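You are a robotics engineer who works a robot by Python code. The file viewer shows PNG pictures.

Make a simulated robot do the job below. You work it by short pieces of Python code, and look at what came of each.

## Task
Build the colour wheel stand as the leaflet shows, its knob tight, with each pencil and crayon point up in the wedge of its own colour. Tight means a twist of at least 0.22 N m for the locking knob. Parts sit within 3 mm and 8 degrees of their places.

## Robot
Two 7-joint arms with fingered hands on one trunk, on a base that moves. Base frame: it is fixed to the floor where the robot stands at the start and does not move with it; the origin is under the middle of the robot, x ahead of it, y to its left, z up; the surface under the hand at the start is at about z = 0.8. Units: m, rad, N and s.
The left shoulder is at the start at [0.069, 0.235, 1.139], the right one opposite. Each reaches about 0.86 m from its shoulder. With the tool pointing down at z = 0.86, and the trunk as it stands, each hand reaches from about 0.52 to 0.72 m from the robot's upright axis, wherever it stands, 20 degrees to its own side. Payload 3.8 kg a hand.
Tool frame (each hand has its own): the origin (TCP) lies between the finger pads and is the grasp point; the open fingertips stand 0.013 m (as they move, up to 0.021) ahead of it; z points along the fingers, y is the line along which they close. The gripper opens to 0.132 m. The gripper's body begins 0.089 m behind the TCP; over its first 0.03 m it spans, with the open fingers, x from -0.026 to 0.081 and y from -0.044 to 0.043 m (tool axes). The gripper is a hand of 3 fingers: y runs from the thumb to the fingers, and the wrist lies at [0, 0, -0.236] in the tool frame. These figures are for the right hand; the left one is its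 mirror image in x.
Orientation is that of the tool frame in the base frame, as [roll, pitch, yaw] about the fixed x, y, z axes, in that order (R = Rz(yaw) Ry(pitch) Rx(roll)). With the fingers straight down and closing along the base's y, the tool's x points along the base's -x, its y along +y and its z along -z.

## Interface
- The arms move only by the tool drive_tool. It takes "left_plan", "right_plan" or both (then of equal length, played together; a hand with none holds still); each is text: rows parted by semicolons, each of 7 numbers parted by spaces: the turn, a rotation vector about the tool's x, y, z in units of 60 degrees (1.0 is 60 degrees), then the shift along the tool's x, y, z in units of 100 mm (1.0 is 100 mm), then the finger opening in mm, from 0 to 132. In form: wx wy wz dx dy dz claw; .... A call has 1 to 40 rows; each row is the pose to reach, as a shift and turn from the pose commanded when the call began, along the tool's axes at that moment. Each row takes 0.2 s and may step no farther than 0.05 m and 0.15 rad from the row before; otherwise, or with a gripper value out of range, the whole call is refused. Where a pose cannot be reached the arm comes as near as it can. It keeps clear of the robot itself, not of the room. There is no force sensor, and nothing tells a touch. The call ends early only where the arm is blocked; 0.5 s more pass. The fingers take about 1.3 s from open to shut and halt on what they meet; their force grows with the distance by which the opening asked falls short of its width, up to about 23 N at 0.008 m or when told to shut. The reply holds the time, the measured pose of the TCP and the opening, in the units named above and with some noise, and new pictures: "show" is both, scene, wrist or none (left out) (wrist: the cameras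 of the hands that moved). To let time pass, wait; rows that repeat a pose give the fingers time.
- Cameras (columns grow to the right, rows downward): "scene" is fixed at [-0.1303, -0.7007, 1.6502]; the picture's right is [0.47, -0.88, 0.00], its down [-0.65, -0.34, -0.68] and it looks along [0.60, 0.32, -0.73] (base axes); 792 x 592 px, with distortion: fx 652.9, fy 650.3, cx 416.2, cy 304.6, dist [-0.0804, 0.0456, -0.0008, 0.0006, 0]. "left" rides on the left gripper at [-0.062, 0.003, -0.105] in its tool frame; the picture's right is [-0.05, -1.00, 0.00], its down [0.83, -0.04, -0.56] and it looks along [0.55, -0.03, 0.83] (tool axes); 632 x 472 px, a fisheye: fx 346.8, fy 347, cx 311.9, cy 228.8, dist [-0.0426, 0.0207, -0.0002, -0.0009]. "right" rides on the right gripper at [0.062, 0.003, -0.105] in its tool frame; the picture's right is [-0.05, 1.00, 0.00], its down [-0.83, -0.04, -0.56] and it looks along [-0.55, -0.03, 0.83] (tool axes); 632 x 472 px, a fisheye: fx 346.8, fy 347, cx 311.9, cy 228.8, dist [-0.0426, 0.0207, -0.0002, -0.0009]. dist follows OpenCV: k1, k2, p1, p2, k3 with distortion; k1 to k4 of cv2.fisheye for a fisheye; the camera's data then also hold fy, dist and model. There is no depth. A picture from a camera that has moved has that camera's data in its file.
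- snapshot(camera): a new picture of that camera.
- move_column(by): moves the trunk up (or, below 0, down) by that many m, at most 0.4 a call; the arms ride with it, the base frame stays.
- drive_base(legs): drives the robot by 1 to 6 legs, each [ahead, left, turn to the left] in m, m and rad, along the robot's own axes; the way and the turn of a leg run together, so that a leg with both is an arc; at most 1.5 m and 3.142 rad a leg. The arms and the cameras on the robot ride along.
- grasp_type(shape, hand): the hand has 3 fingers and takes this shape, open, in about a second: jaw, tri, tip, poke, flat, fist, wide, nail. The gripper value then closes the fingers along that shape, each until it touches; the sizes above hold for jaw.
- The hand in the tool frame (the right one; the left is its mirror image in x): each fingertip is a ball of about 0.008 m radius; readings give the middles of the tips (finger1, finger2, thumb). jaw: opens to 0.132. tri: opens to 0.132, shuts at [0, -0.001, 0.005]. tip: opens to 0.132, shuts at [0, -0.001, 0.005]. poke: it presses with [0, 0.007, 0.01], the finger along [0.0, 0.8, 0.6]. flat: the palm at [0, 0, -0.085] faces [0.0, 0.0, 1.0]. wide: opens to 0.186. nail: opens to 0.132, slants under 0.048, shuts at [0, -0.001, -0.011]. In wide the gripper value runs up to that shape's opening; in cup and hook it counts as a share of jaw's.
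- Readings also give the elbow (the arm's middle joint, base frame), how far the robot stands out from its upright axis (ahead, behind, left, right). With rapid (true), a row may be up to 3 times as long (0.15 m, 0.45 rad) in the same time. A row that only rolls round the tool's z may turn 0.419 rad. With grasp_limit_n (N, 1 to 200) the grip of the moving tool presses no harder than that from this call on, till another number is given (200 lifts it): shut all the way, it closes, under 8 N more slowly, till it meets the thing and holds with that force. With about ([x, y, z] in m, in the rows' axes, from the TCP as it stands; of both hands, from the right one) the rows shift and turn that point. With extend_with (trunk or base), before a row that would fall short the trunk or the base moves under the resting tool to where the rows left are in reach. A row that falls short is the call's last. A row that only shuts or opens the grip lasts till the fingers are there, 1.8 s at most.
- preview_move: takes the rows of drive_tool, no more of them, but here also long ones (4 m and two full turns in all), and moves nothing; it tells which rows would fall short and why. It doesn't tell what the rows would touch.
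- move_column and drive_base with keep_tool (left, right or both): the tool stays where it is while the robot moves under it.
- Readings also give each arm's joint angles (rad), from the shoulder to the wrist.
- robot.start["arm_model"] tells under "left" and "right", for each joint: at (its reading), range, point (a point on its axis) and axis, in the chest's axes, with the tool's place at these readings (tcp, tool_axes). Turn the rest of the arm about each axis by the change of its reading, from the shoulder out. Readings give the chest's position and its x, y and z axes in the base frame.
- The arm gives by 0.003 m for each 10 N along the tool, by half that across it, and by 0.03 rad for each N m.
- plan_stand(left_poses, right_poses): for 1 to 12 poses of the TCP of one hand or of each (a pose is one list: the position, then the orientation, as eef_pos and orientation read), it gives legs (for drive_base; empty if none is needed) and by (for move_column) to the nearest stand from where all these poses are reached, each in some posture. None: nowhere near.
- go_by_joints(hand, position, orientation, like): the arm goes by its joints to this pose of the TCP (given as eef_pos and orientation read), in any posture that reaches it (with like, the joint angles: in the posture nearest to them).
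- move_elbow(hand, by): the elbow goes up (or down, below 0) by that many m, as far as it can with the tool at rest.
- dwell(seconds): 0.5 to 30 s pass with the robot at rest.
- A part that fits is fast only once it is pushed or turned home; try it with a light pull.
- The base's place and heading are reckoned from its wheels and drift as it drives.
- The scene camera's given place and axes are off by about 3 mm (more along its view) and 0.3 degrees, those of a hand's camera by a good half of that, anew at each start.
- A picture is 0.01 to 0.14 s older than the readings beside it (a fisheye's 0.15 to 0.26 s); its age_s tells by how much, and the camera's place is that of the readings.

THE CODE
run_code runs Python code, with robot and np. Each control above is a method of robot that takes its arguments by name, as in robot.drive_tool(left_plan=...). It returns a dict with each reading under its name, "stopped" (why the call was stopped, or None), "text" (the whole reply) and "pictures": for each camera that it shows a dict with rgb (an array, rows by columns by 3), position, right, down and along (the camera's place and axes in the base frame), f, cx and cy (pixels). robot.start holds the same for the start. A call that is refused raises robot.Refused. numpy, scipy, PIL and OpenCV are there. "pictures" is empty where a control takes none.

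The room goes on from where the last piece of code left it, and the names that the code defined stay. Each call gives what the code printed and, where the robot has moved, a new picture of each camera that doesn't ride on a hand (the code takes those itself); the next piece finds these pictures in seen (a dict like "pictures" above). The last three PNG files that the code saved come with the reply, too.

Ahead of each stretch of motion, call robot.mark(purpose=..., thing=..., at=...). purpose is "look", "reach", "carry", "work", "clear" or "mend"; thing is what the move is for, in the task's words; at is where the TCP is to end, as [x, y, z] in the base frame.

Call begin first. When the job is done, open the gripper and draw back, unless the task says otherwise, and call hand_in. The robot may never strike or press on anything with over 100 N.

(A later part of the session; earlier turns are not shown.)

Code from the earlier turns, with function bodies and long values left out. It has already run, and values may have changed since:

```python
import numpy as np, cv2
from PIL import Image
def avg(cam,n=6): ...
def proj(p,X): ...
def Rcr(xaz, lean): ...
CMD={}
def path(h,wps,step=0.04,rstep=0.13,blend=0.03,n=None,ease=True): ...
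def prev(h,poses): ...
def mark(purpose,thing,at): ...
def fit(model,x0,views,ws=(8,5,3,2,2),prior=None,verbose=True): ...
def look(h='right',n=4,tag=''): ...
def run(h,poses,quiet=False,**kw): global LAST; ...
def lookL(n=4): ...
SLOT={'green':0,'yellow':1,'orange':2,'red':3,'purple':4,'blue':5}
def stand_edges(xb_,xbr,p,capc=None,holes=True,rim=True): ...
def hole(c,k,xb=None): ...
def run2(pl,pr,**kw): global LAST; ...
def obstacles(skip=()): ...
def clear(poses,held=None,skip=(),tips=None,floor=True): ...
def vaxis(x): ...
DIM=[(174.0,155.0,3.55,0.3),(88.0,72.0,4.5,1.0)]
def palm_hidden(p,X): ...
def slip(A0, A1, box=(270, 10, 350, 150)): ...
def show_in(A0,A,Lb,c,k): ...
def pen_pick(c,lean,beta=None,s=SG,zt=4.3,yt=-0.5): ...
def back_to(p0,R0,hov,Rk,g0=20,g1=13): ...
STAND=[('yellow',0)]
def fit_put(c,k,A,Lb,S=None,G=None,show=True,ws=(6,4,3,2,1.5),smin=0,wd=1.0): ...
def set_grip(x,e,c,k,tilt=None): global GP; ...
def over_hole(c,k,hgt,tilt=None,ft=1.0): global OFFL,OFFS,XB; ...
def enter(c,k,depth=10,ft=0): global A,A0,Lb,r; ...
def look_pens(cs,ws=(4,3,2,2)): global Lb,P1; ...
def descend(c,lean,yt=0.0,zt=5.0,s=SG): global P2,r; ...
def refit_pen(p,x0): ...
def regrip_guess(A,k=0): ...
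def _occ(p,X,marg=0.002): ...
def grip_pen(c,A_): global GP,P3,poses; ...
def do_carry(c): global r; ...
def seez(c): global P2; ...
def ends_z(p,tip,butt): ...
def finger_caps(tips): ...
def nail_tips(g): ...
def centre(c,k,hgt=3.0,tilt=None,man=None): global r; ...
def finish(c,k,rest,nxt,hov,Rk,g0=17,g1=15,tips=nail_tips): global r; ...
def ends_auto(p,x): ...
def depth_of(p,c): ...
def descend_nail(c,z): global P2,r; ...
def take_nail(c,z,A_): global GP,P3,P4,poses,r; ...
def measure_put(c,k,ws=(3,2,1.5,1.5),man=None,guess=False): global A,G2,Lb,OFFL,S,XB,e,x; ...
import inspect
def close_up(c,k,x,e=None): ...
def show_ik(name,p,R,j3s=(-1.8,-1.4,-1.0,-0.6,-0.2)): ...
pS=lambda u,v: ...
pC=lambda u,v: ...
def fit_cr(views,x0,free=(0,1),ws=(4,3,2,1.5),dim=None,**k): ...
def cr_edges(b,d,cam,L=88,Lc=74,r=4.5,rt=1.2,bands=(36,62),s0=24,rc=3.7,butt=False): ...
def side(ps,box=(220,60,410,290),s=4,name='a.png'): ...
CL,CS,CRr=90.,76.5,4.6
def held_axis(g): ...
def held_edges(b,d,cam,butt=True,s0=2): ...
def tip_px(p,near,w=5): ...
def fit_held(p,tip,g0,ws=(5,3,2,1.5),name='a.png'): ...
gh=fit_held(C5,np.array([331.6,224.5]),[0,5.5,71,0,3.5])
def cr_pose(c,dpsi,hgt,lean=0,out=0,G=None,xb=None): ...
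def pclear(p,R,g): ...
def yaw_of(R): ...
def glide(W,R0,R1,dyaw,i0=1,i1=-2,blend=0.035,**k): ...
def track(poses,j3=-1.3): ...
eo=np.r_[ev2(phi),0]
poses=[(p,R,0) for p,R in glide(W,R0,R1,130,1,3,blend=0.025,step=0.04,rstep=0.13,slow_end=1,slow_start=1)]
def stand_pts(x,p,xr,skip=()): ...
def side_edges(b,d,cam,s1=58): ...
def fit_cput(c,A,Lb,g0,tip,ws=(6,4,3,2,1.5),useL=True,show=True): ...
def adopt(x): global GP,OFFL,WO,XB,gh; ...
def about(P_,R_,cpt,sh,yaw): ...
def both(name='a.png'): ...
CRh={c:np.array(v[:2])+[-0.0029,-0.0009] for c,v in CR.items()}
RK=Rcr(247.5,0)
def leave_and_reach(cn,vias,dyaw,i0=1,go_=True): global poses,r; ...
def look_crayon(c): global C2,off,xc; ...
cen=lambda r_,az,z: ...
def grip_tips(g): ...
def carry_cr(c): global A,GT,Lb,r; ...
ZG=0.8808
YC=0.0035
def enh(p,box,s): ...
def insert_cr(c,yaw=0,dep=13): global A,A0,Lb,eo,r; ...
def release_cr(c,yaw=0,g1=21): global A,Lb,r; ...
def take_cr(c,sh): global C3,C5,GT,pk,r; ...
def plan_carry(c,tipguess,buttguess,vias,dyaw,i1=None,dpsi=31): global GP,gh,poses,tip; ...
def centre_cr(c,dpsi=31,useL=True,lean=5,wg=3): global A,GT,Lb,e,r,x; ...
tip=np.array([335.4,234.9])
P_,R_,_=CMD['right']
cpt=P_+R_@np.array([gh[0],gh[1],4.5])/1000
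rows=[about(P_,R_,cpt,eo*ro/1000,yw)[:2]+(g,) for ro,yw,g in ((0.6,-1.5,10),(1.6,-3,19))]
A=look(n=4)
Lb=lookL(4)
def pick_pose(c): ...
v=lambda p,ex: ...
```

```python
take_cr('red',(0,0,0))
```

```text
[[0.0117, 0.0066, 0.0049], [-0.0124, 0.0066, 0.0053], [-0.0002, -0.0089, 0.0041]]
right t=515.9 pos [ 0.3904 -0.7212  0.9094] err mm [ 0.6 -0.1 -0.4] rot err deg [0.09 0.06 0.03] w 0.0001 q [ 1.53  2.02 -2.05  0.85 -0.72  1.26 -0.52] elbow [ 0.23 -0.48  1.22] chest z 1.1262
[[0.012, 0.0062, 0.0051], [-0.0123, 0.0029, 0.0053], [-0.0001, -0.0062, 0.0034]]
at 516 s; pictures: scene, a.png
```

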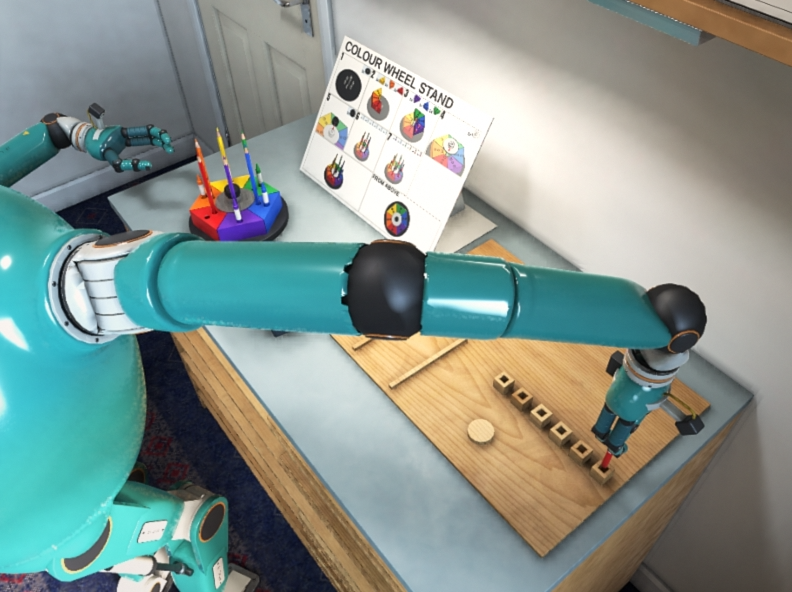

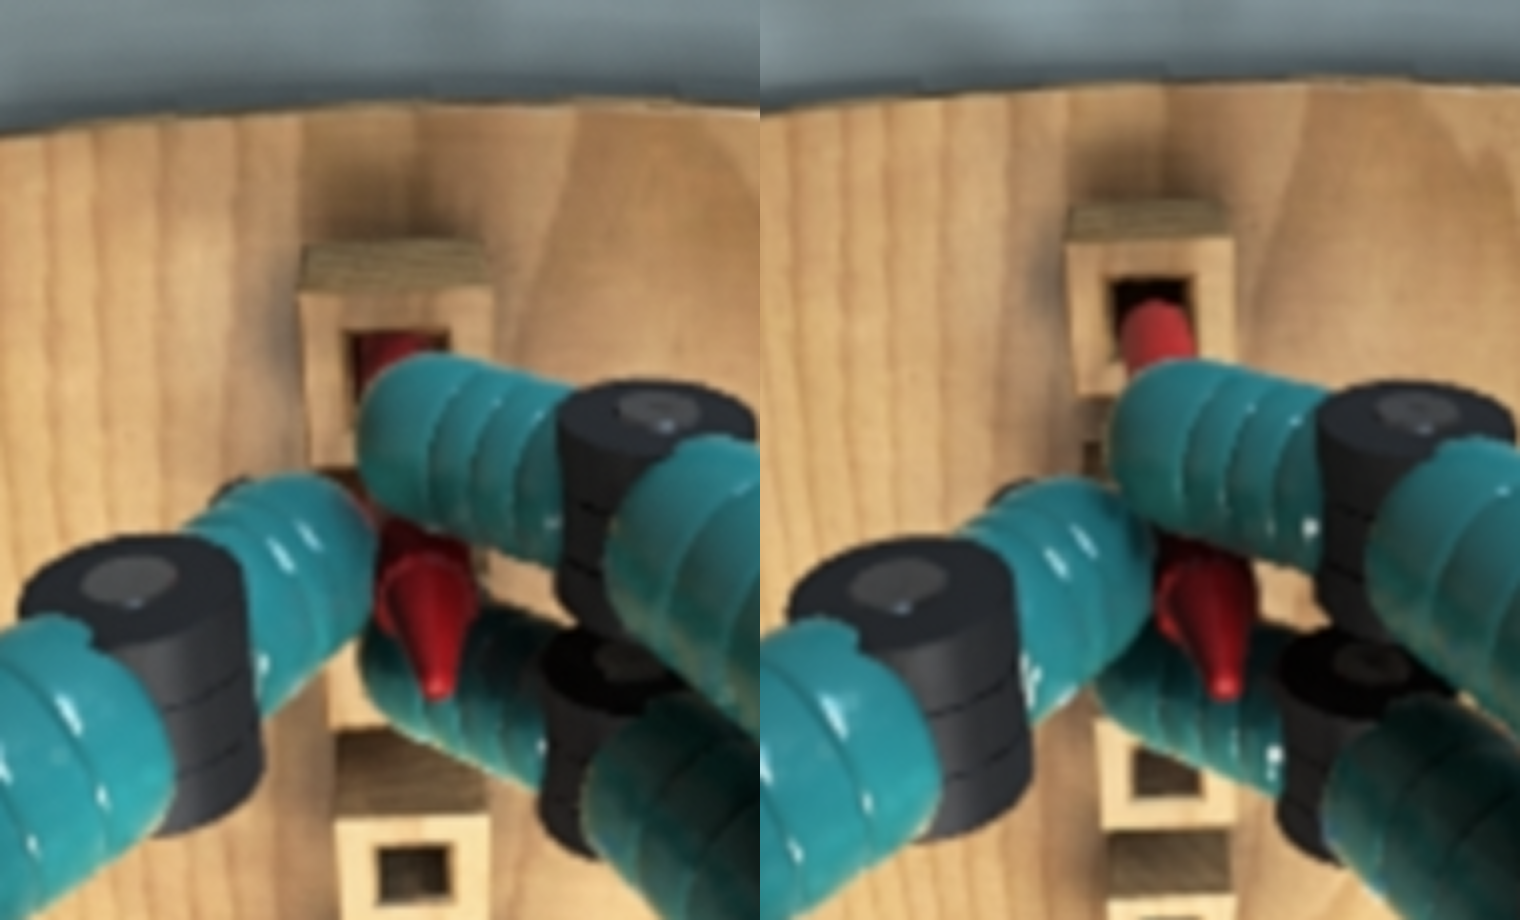

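```python
XB=np.array([601.3,99.3,818.9,-13.4]); OFFL=np.array([2.0,4.0,-2.0])
exec(inspect.getsource(plan_carry).replace("step=0.044,rstep=0.145","step=0.042,rstep=0.135")) if 0 else None
if plan_carry('red',(336,231.3),(318.8,134.3),lambda p1,e_:[np.array([0.48,0.0,0.975]),p1+e_*0.035+[0,0,0.015]],-50,dpsi=32) and len(poses)<=38:
    carry_cr('red'); x,e=fit_cput('red',A,Lb,gh,tip,ws=(5,4,3,2,1.5),wg=0.5)
```

```text
tip [336.   231.15]
  fit n=19 med|r|=0.95 px, >1px: 9
[ 1.3   7.26 65.5   1.38  1.94] [ 1.5   6.93 64.94  1.74  2.6 ]
{'orange0': (39, 24, 4), 'red0': (2, 24, 3), 'purple0': (7, 24, 8), 'printer': (28, 14, 13), 'stand': (10, 24, 13), 'board': (38, 0, 13)}
j range [ 0.53  0.72 -1.3   0.86 -1.51  1.13 -0.6 ] [ 1.99  2.42 -1.3   2.37 -0.43  1.55  2.95] largest step 0.68
[{}, {}, {'red': (7.1, 3), 'purple': (13.9, 8)}, {'red': (2.5, 3), 'purple': (8.9, 8)}]
25 rows: every row is in reach
right t=521.4 pos [0.5307 0.1119 0.9342] err mm [0.  1.1 0.7] rot err deg [ 0.12 -0.1   0.  ] w 0.0001 q [ 1.86  0.7  -1.22  1.76 -1.56  1.61  2.85] elbow [ 0.5  -0.19  1.15] chest z 1.1269
[[0.012, 0.0062, 0.0051], [-0.0123, 0.0029, 0.0053], [-0.0001, -0.0062, 0.0034]]
read-cmd [0.  1.1 0.7] given-cmd [0.7 1.9 0.8] rot [ 0.01 -0.2   0.06]
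Traceback (most recent call last):
  File "code221", line 4, in <module>
    carry_cr('red'); x,e=fit_cput('red',A,Lb,gh,tip,ws=(5,4,3,2,1.5),wg=0.5)
                         ~~~~~~~~^^^^^^^^^^^^^^^^^^^^^^^^^^^^^^^^^^^^^^^^^^^
  File "code18", line 54, in fit
    xr=x.copy(); D=[find_edges(p,*model(x,p,xr),w) for p in views]
                                  ~~~~~^^^^^^^^
  File "code182", line 5, in stand_pts
    Z,Tz=cat([circ(hole(c_,1,x)+[0,0,-0.9],5.35,18) for c_ in SLOT if (c_,1) not in STAND and c_ not in skip])
         ~~~^^^^^^^^^^^^^^^^^^^^^^^^^^^^^^^^^^^^^^^^^^^^^^^^^^^^^^^^^^^^^^^^^^^^^^^^^^^^^^^^^^^^^^^^^^^^^^^^^^
  File "code18", line 8, in cat
    def cat(L): return np.vstack([l[0] for l in L]),np.vstack([l[1] for l in L])
                       ~~~~~~~~~^^^^^^^^^^^^^^^^^^^
ValueError: need at least one array to concatenate
at 521 s; pictures: scene, c.png, a.png
```

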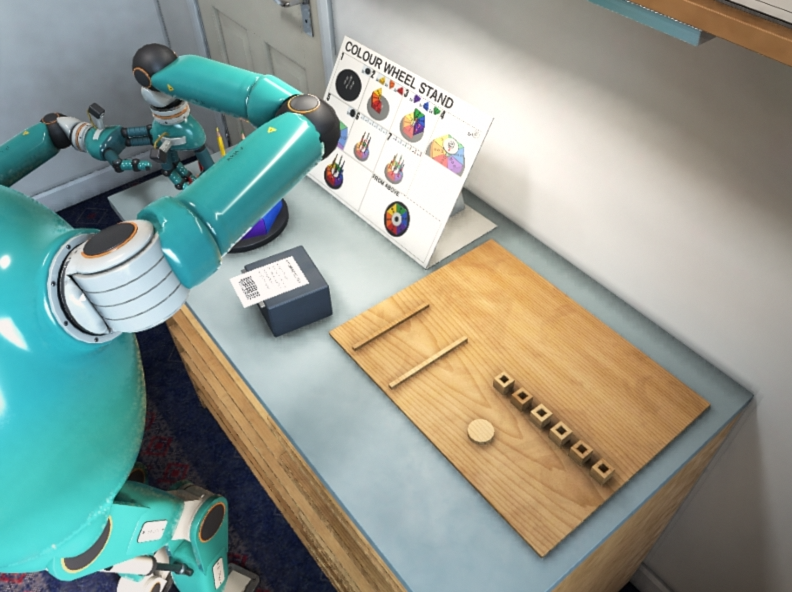

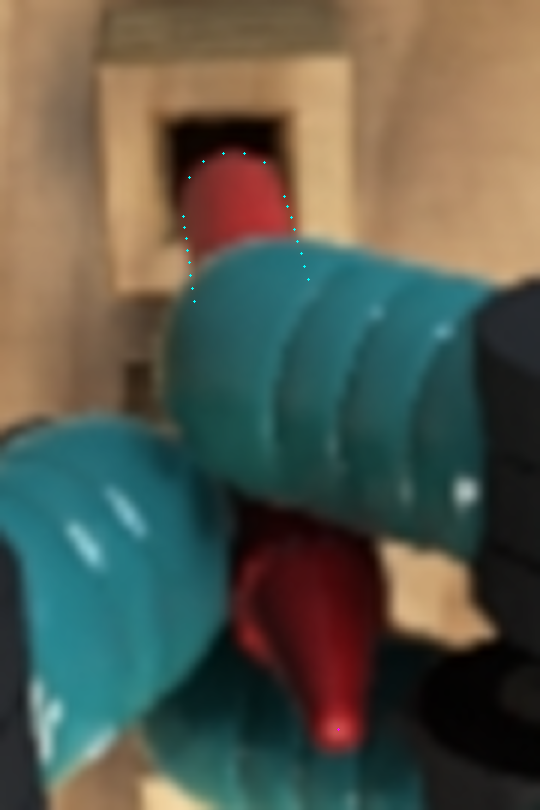

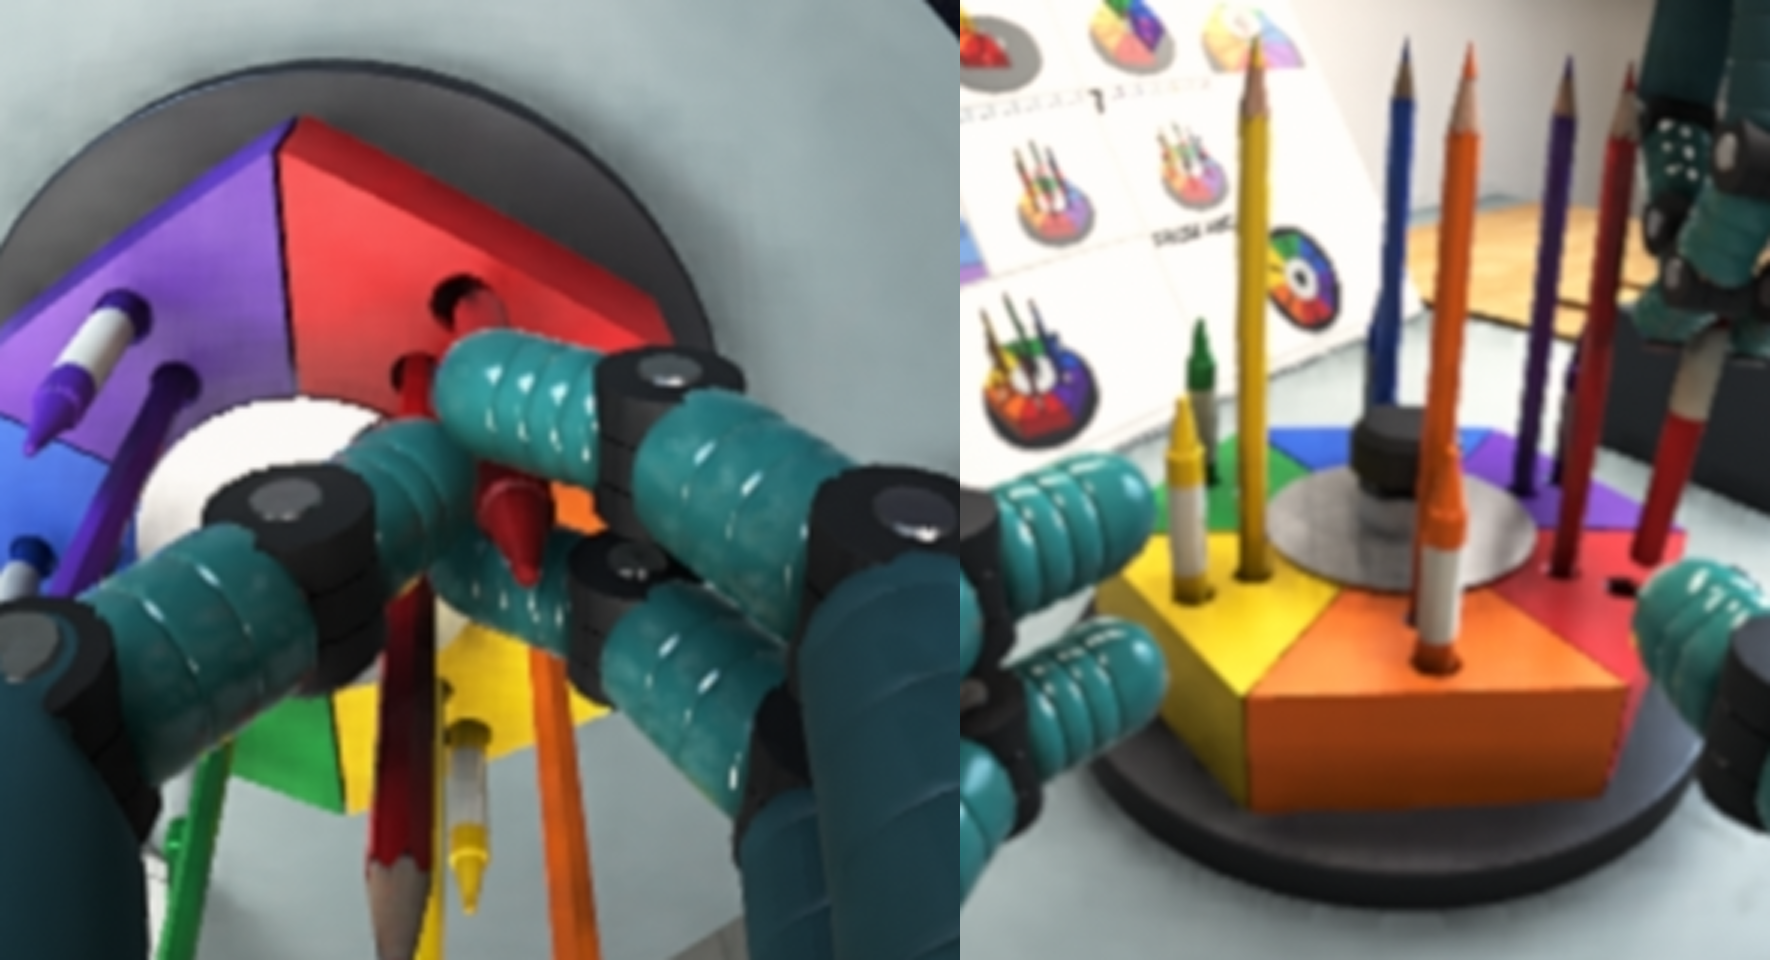

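```python
def stand_pts(x,p,xr,skip=()):
    cc=np.r_[xr[:2],xr[2]+39.3]; return stand_edges(x,xr,p,cc,holes=False)
tip=np.array([334.8,231.2])
x,e=fit_cput('red',A,Lb,[1.8,7.0,64,1.6,1.6],tip,ws=(5,4,3,2,1.5),wg=0.3)
```

```text
fit n=252 med|r|=0.27 px, >1px: 22
grip [ 2.04  6.94 63.71  2.29  1.51] stand [600.15  98.25 818.5  -12.98] offL [ 3.32  4.91 -1.83 -0.12 -0.17] wedge [0.7  0.27]
butt-hole [-3.75  3.39 10.6 ] radial,tangential [ 4.42 -2.46] lean out,tang [4.89 1.18]
at 521 s; pictures: b.png
```

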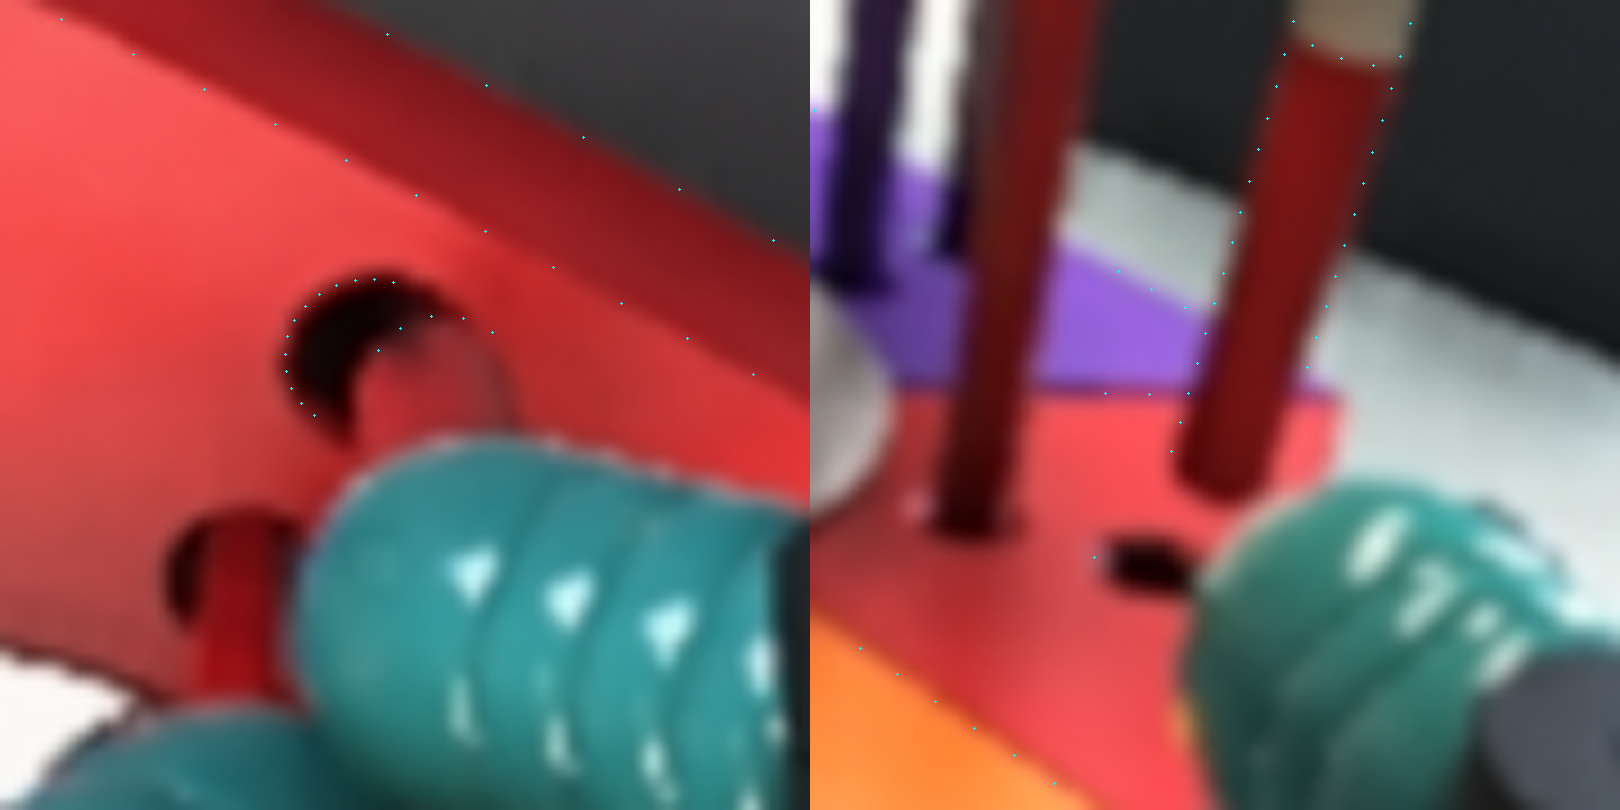

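```python
x[4]=1.9; centre_cr('red',dpsi=32,lean=5.5,wg=2)
```

```text
{'red': (-1.4, 3), 'purple': (3.9, 8)} 0.0181743028736599
right t=522.3 pos [0.5353 0.1091 0.926 ] err mm [1.6 0.3 0.1] rot err deg [0.18 0.03 0.23] w 0.0001 q [ 1.86  0.69 -1.24  1.75 -1.58  1.61  2.83] elbow [ 0.5  -0.19  1.15] chest z 1.1269
[[0.012, 0.0062, 0.0051], [-0.0123, 0.0029, 0.0053], [-0.0001, -0.0062, 0.0034]]
read-cmd [1.6 0.3 0.1] given-cmd [0.1 1.1 0. ] rot [-0.02 -0.11  0.12] [334. 231.] [334.8 231.2]
  fit n=232 med|r|=0.26 px, >1px: 24
grip [ 2.16  6.74 63.68  2.08  1.97] stand [600.25  98.75 819.   -13.15] offL [ 3.23  4.37 -2.25 -0.14  0.02] wedge [0. 0.]
butt-hole [-0.05 -0.94  2.52] radial,tangential [-0.17  0.93] lean out,tang [ 5.35 -0.16]
at 522 s; pictures: scene, b.png
```

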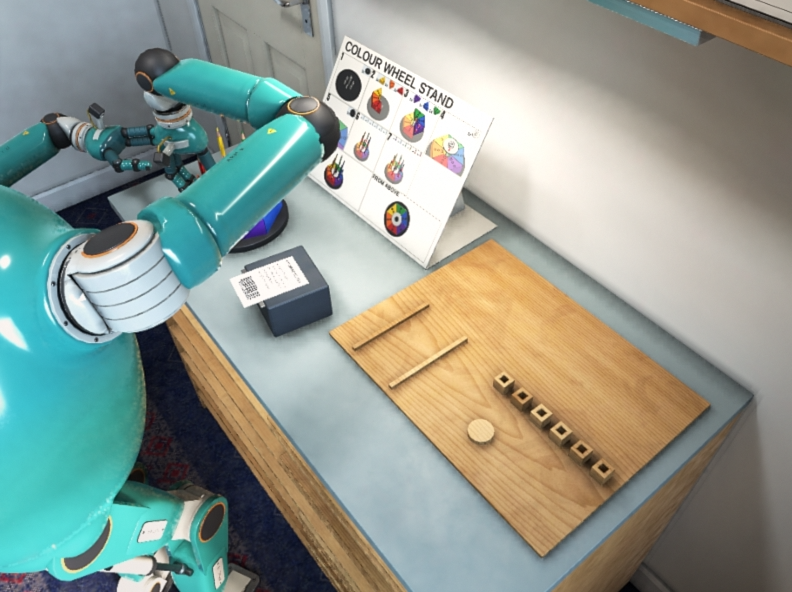

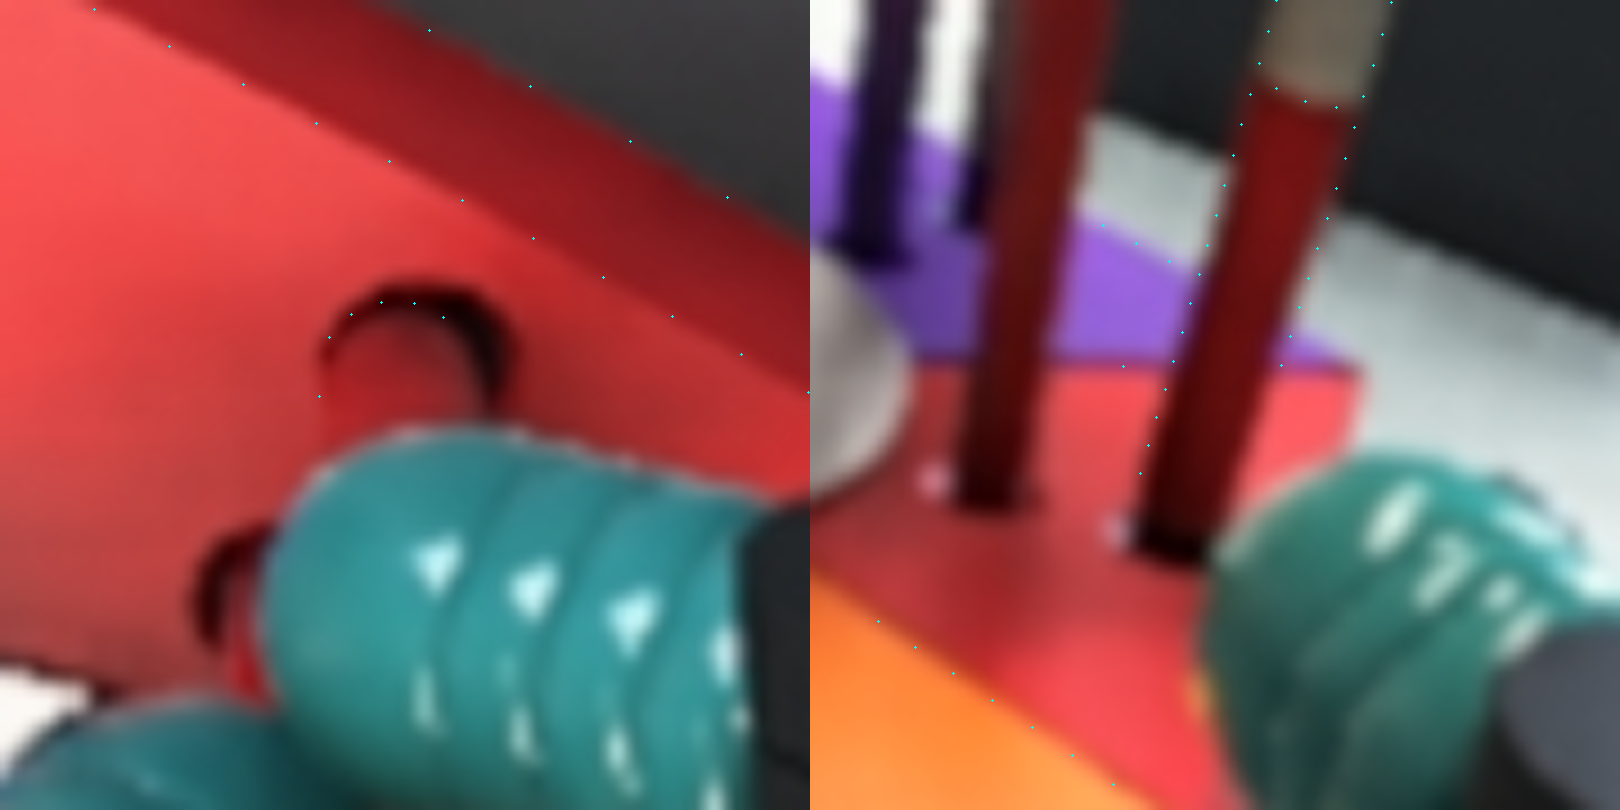

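```python
e=np.array([0.15,-0.95,2.5]); insert_cr('red',dep=13)
```

```text
{'red': (-1.9, 3), 'purple': (1.7, 8)} [0.5346 0.1095 0.9104]
right t=523.9 pos [0.5346 0.1109 0.9107] err mm [0.  1.4 0.3] rot err deg [0.18 0.03 0.23] w 0.0001 q [ 1.83  0.68 -1.25  1.75 -1.6   1.59  2.83] elbow [ 0.5  -0.19  1.14] chest z 1.1269
[[0.0122, 0.0046, 0.0042], [-0.0123, 0.0029, 0.0053], [-0.0006, -0.0041, 0.0028]]
[338. 230.] [334.8 231.2]
at 524 s; pictures: scene, a.png
```

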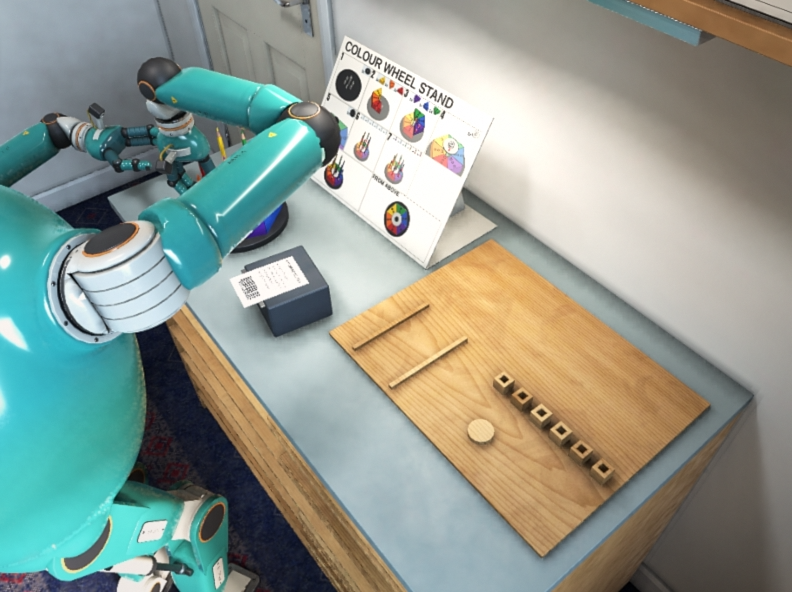

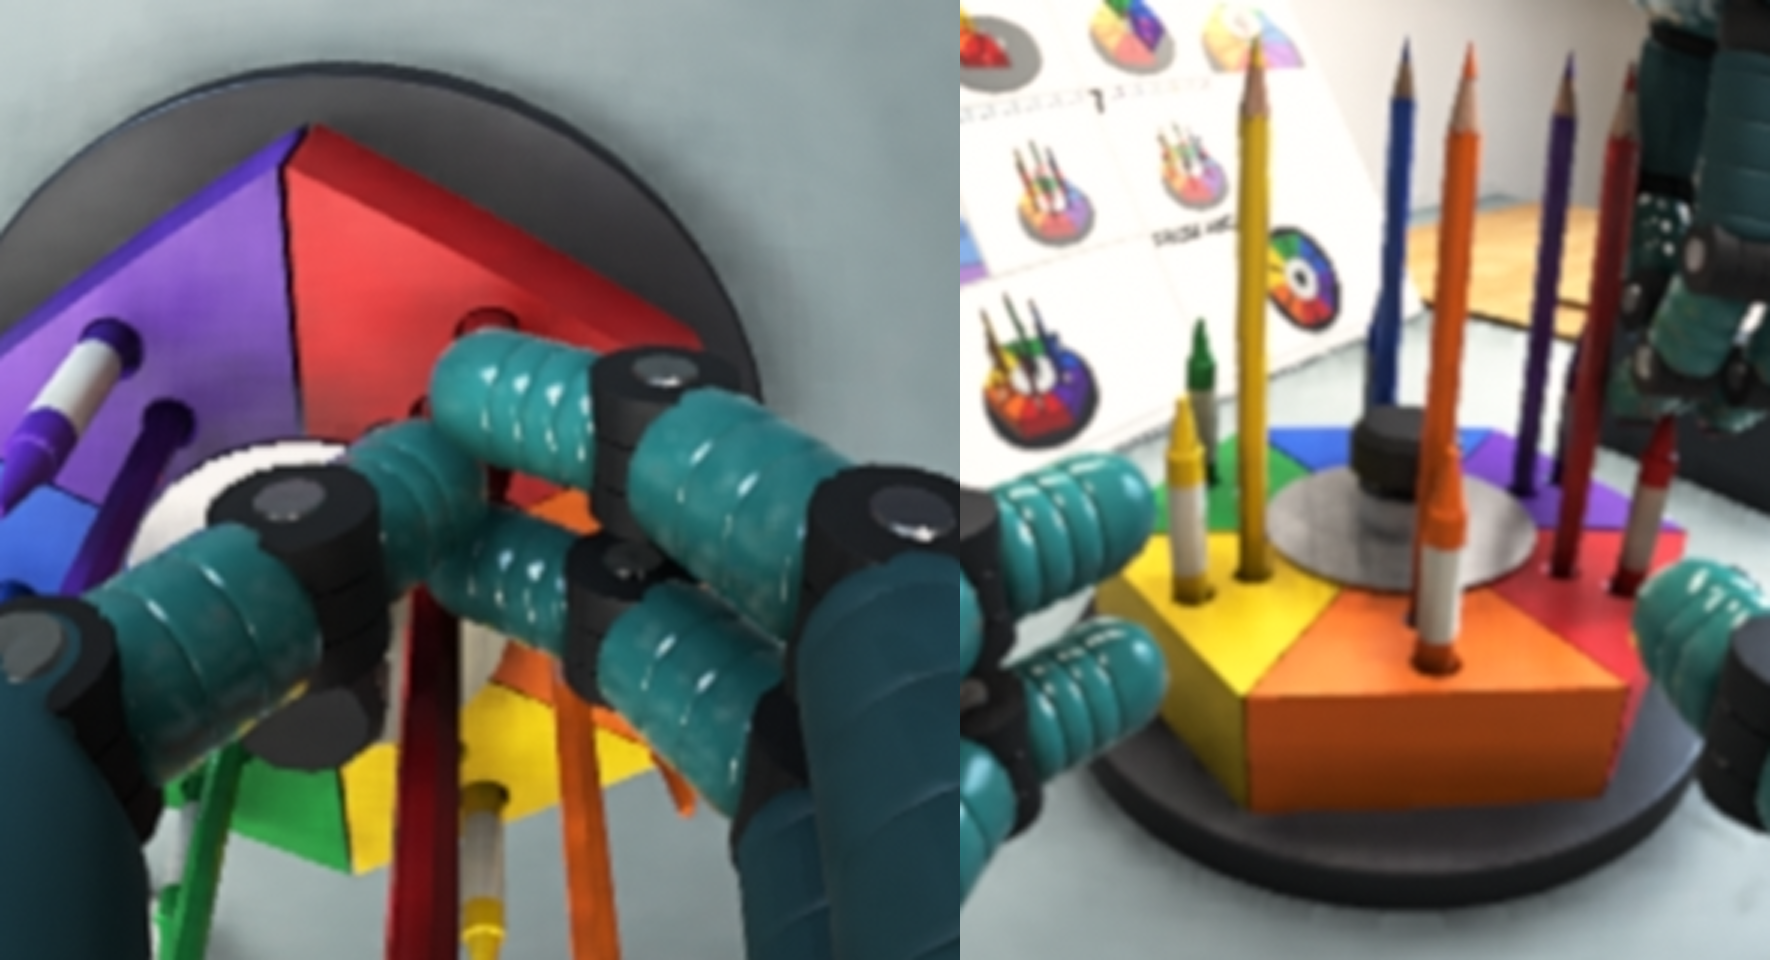

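```python
STAND.append(('red',1))
P_,R_,_=CMD['right']; cpt=P_+R_@np.array([gh[0],gh[1],4.5])/1000
rows=[about(P_,R_,cpt,eo*ro/1000,yw)[:2]+(g,) for ro,yw,g in ((0.6,-1,10),(1.6,-2,19))]; print(pclear(*rows[-1]))
mark('clear','red crayon',rows[-1][0]); r=run('right',rows,quiet=True)
p0,R0,g=CMD['right']; ex=np.r_[R0[:2,0],0]; ex/=np.linalg.norm(ex); pe=np.array([0.455,-0.06,1.03]); Re=Rcr(228,0)
W=[p0,p0+ex*0.014+eo*0.012+[0,0,0.026],np.array([0.47,0.07,0.985]),pe]
L=glide(W,R0,Re,30,2,3,blend=0.02,slow_start=1); n=len(L)
poses=[(p,R,float(np.interp(i,[n*0.55,n-1],[19,110]))) for i,(p,R) in enumerate(L)]
cl=clear(poses); print(cl); track(poses)
if prev('right',poses) and min(v[0] for v in cl.values())>=2:
    mark('clear','colour wheel stand',pe); r=run('right',poses+poses[-1:])
    A=look(n=10); Lb=lookL(10); S=avg('scene',10)
    Image.fromarray(np.hstack([cv2.resize(A['rgb'][130:430,170:470],None,fx=3.2,fy=3.2,interpolation=2),cv2.resize(Lb['rgb'][0:320,170:440],None,fx=3,fy=3,interpolation=2)])).save('a.png')
```

```text
{'red': (7.2, 11), 'purple': (3.7, 8)}
{'red0': (12, 0, 11), 'purple0': (10, 0, 8), 'purple1': (31, 0, 7), 'red1': (5, 0, 3)}
j range [ 1.89  0.7  -1.3   1.78 -1.56  1.54  2.26] [ 2.12  1.34 -1.3   2.25 -1.14  1.57  3.02] largest step 0.51
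9 rows: every row is in reach
right t=527.3 pos [ 0.4546 -0.0597  1.0305] err mm [-0.4  0.3  0.5] rot err deg [ 0.02  0.03 -0.01] w 0.0991 q [ 2.04  1.32 -1.21  2.25 -1.16  1.61  2.29] elbow [ 0.42 -0.36  1.24] chest z 1.1273
at 527 s; pictures: scene, a.png
```

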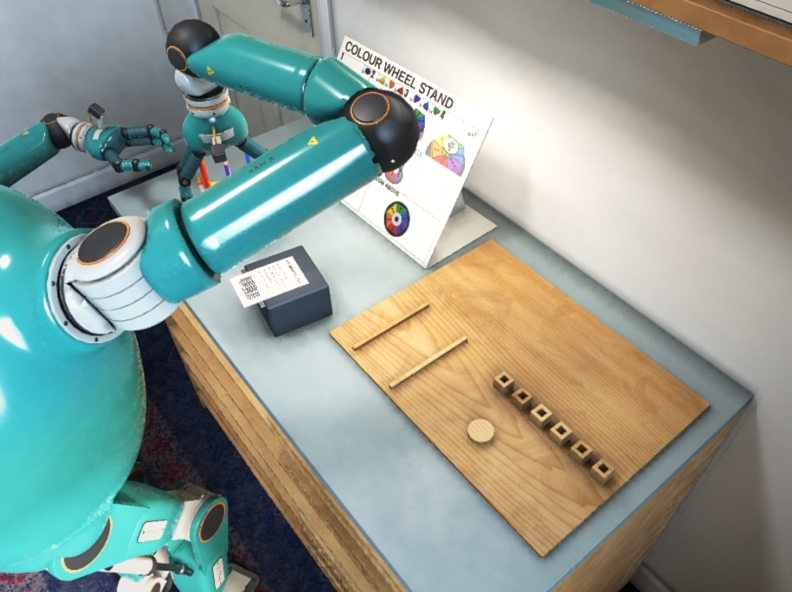

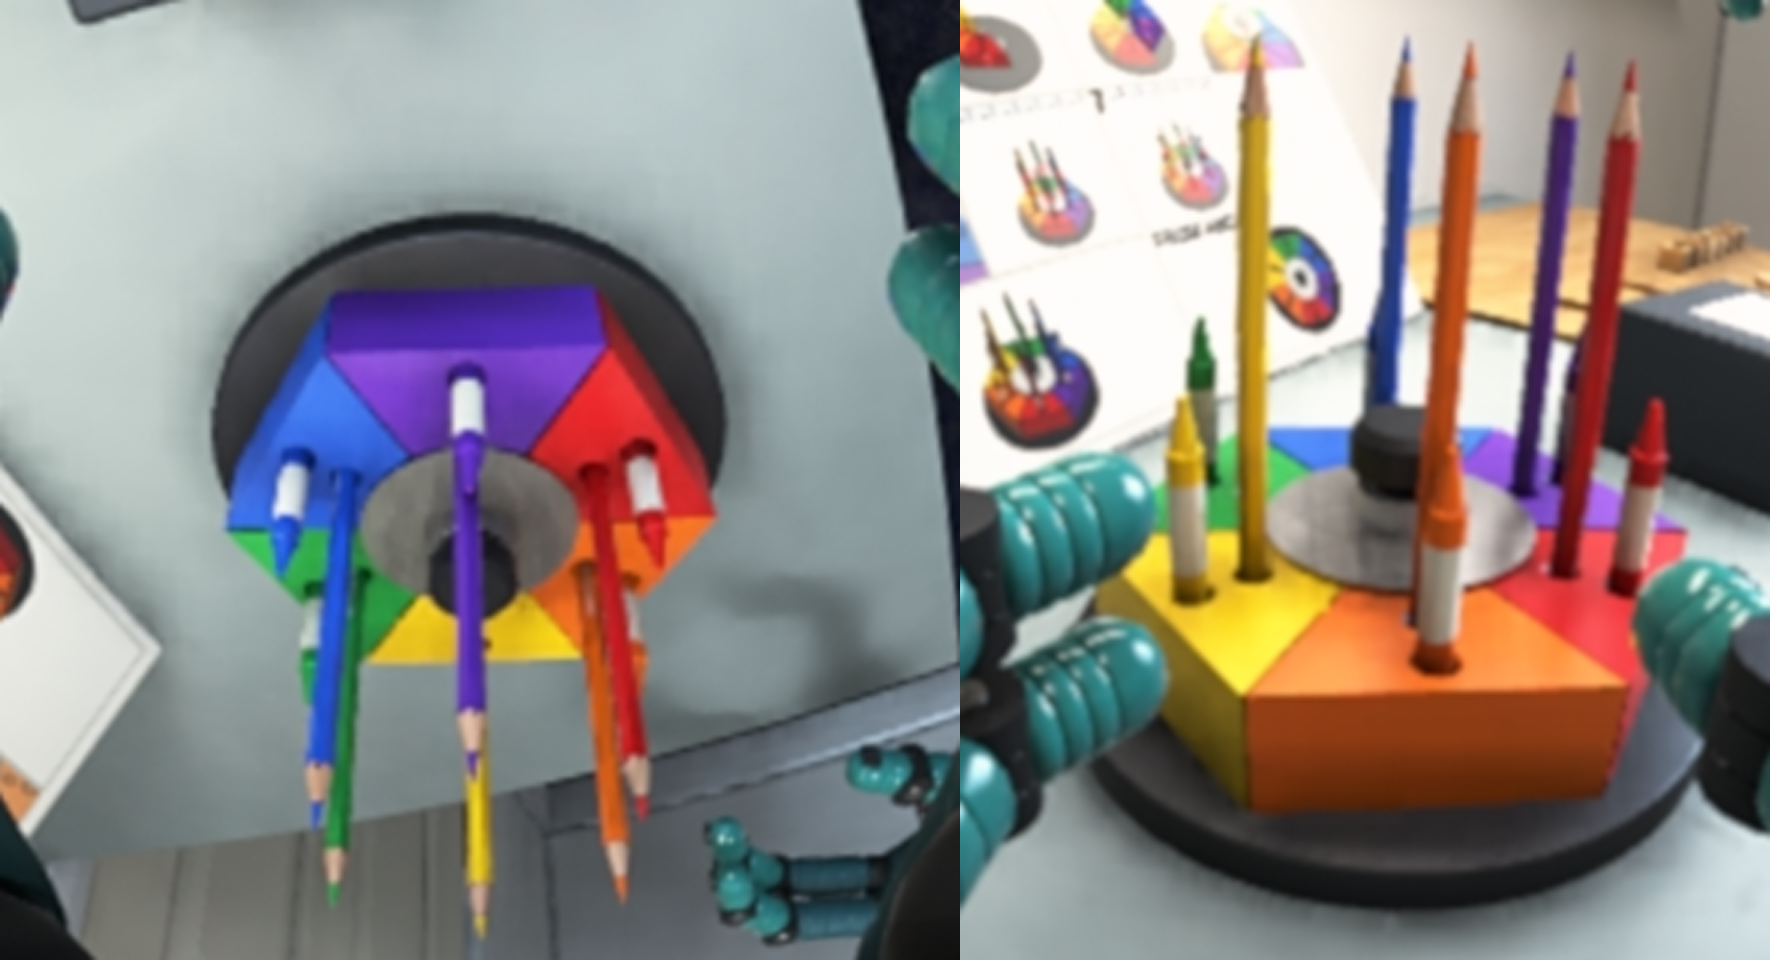

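```python
def fs(p,x0):
    q=dict(p); q['caps']=list(p['caps'])+[(a,b,r_+0.001) for n,a,b,r_ in obstacles() if n[:4]!='left']
    def mod(x,p_,xr):
        X,T=stand_pts(x,p_,xr); m=~palm_hidden(p_,stand_pts(xr,p_,xr)[0]); return X[m],T[m]
    return fit(mod,x0,[q],ws=(5,3,2,1.5))
xa=fs(A,XB); xl=fs(Lb,np.array([603.4,103.2,816.7,-13.2])); print(xa.round(1),xl.round(1))
ims=[]
for p,xx,box,s in ((A,xa,(170,130,470,430),3.2),(Lb,xl,(170,0,440,320),3)):
    pts=[]
    for c in SLOT:
        for k,L_ in ((0,DIM[0][0]),(1,CL)):
            pts.append(hole(c,k,xx)+[0,0,L_-36.3])
        pts.append(hole(c,1,xx)+[0,0,43-36.3]+np.r_[4.5*(p['position'][:2]*1000-hole(c,1,xx)[:2])/np.linalg.norm(p['position'][:2]*1000-hole(c,1,xx)[:2]),0])
    im=cv2.resize(p['rgb'][box[1]:box[3],box[0]:box[2]],None,fx=s,fy=s,interpolation=2)
    for q in proj(p,np.array(pts)/1000): cv2.drawMarker(im,(int((q[0]-box[0]+.5)*s),int((q[1]-box[1]+.5)*s)),(0,255,255),cv2.MARKER_CROSS,9,1)
    ims.append(im)
Image.fromarray(np.hstack(ims)).save('b.png'); print(DIM)
```

```text
fit n=174 med|r|=0.19 px, >1px: 9
  fit n=86 med|r|=0.19 px, >1px: 5
[601.6  95.4 821.3 -12.9] [603.5 103.  816.6 -13.1]
[(172.0, 153.0, 3.5, 0.3), (90.0, 76.5, 4.6, 1.2)]
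at 527 s; pictures: b.png
```

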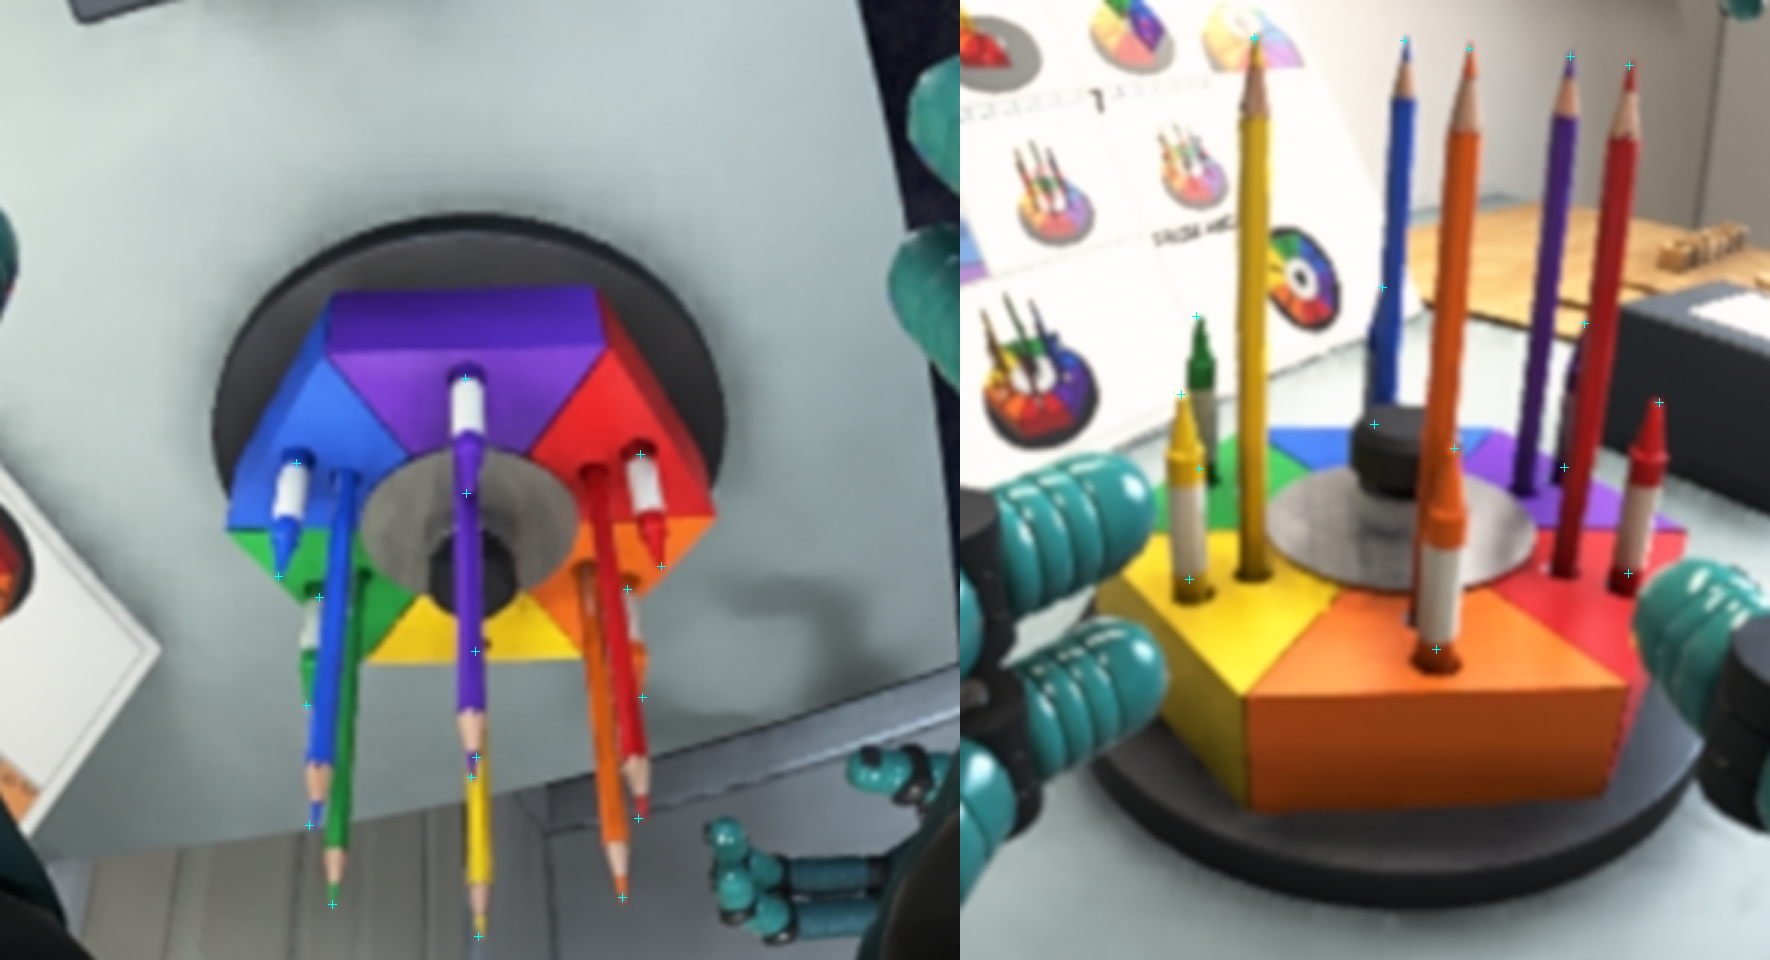

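```python
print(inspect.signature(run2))
pl0,Rl,gl=CMD['left']; pr0,Rr,gr=CMD['right']
ple=pl0+np.array([-0.05,0.085,0.06]); pre=np.array([0.43,-0.33,1.0]); Rre=Rcr(247.5,0)
pl=path('left',[(ple,Rl,100)],n=8); pr=path('right',[(pre,Rre,110)],n=8)
okl=prev('left',pl); okr=prev('right',pr); print(clear(pr))
if okl and okr:
    mark('clear','colour wheel stand',pre); r=run2(pl,pr); print(r['stopped'],r['left_eef_pos'],r['right_eef_pos'],r['left_grip_width'],r['right_grip_width'])
    S=avg('scene',12); Lb=lookL(6)
    Image.fromarray(np.hstack([cv2.resize(S['rgb'][25:275,170:500],None,fx=3.6,fy=3.6,interpolation=2),cv2.resize(Lb['rgb'][20:320,170:400],None,fx=3,fy=3,interpolation=2)])).save('a.png')
```

```text
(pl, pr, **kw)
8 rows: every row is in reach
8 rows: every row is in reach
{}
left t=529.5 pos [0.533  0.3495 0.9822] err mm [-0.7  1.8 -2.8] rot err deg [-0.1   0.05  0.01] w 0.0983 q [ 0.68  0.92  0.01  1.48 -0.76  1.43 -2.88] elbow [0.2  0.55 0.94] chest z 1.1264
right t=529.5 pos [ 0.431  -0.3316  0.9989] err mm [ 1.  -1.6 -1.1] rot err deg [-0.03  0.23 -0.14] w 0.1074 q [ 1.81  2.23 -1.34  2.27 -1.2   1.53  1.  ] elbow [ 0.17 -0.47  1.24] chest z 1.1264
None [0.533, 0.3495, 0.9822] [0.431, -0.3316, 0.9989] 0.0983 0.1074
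at 529 s; pictures: scene, a.png
```

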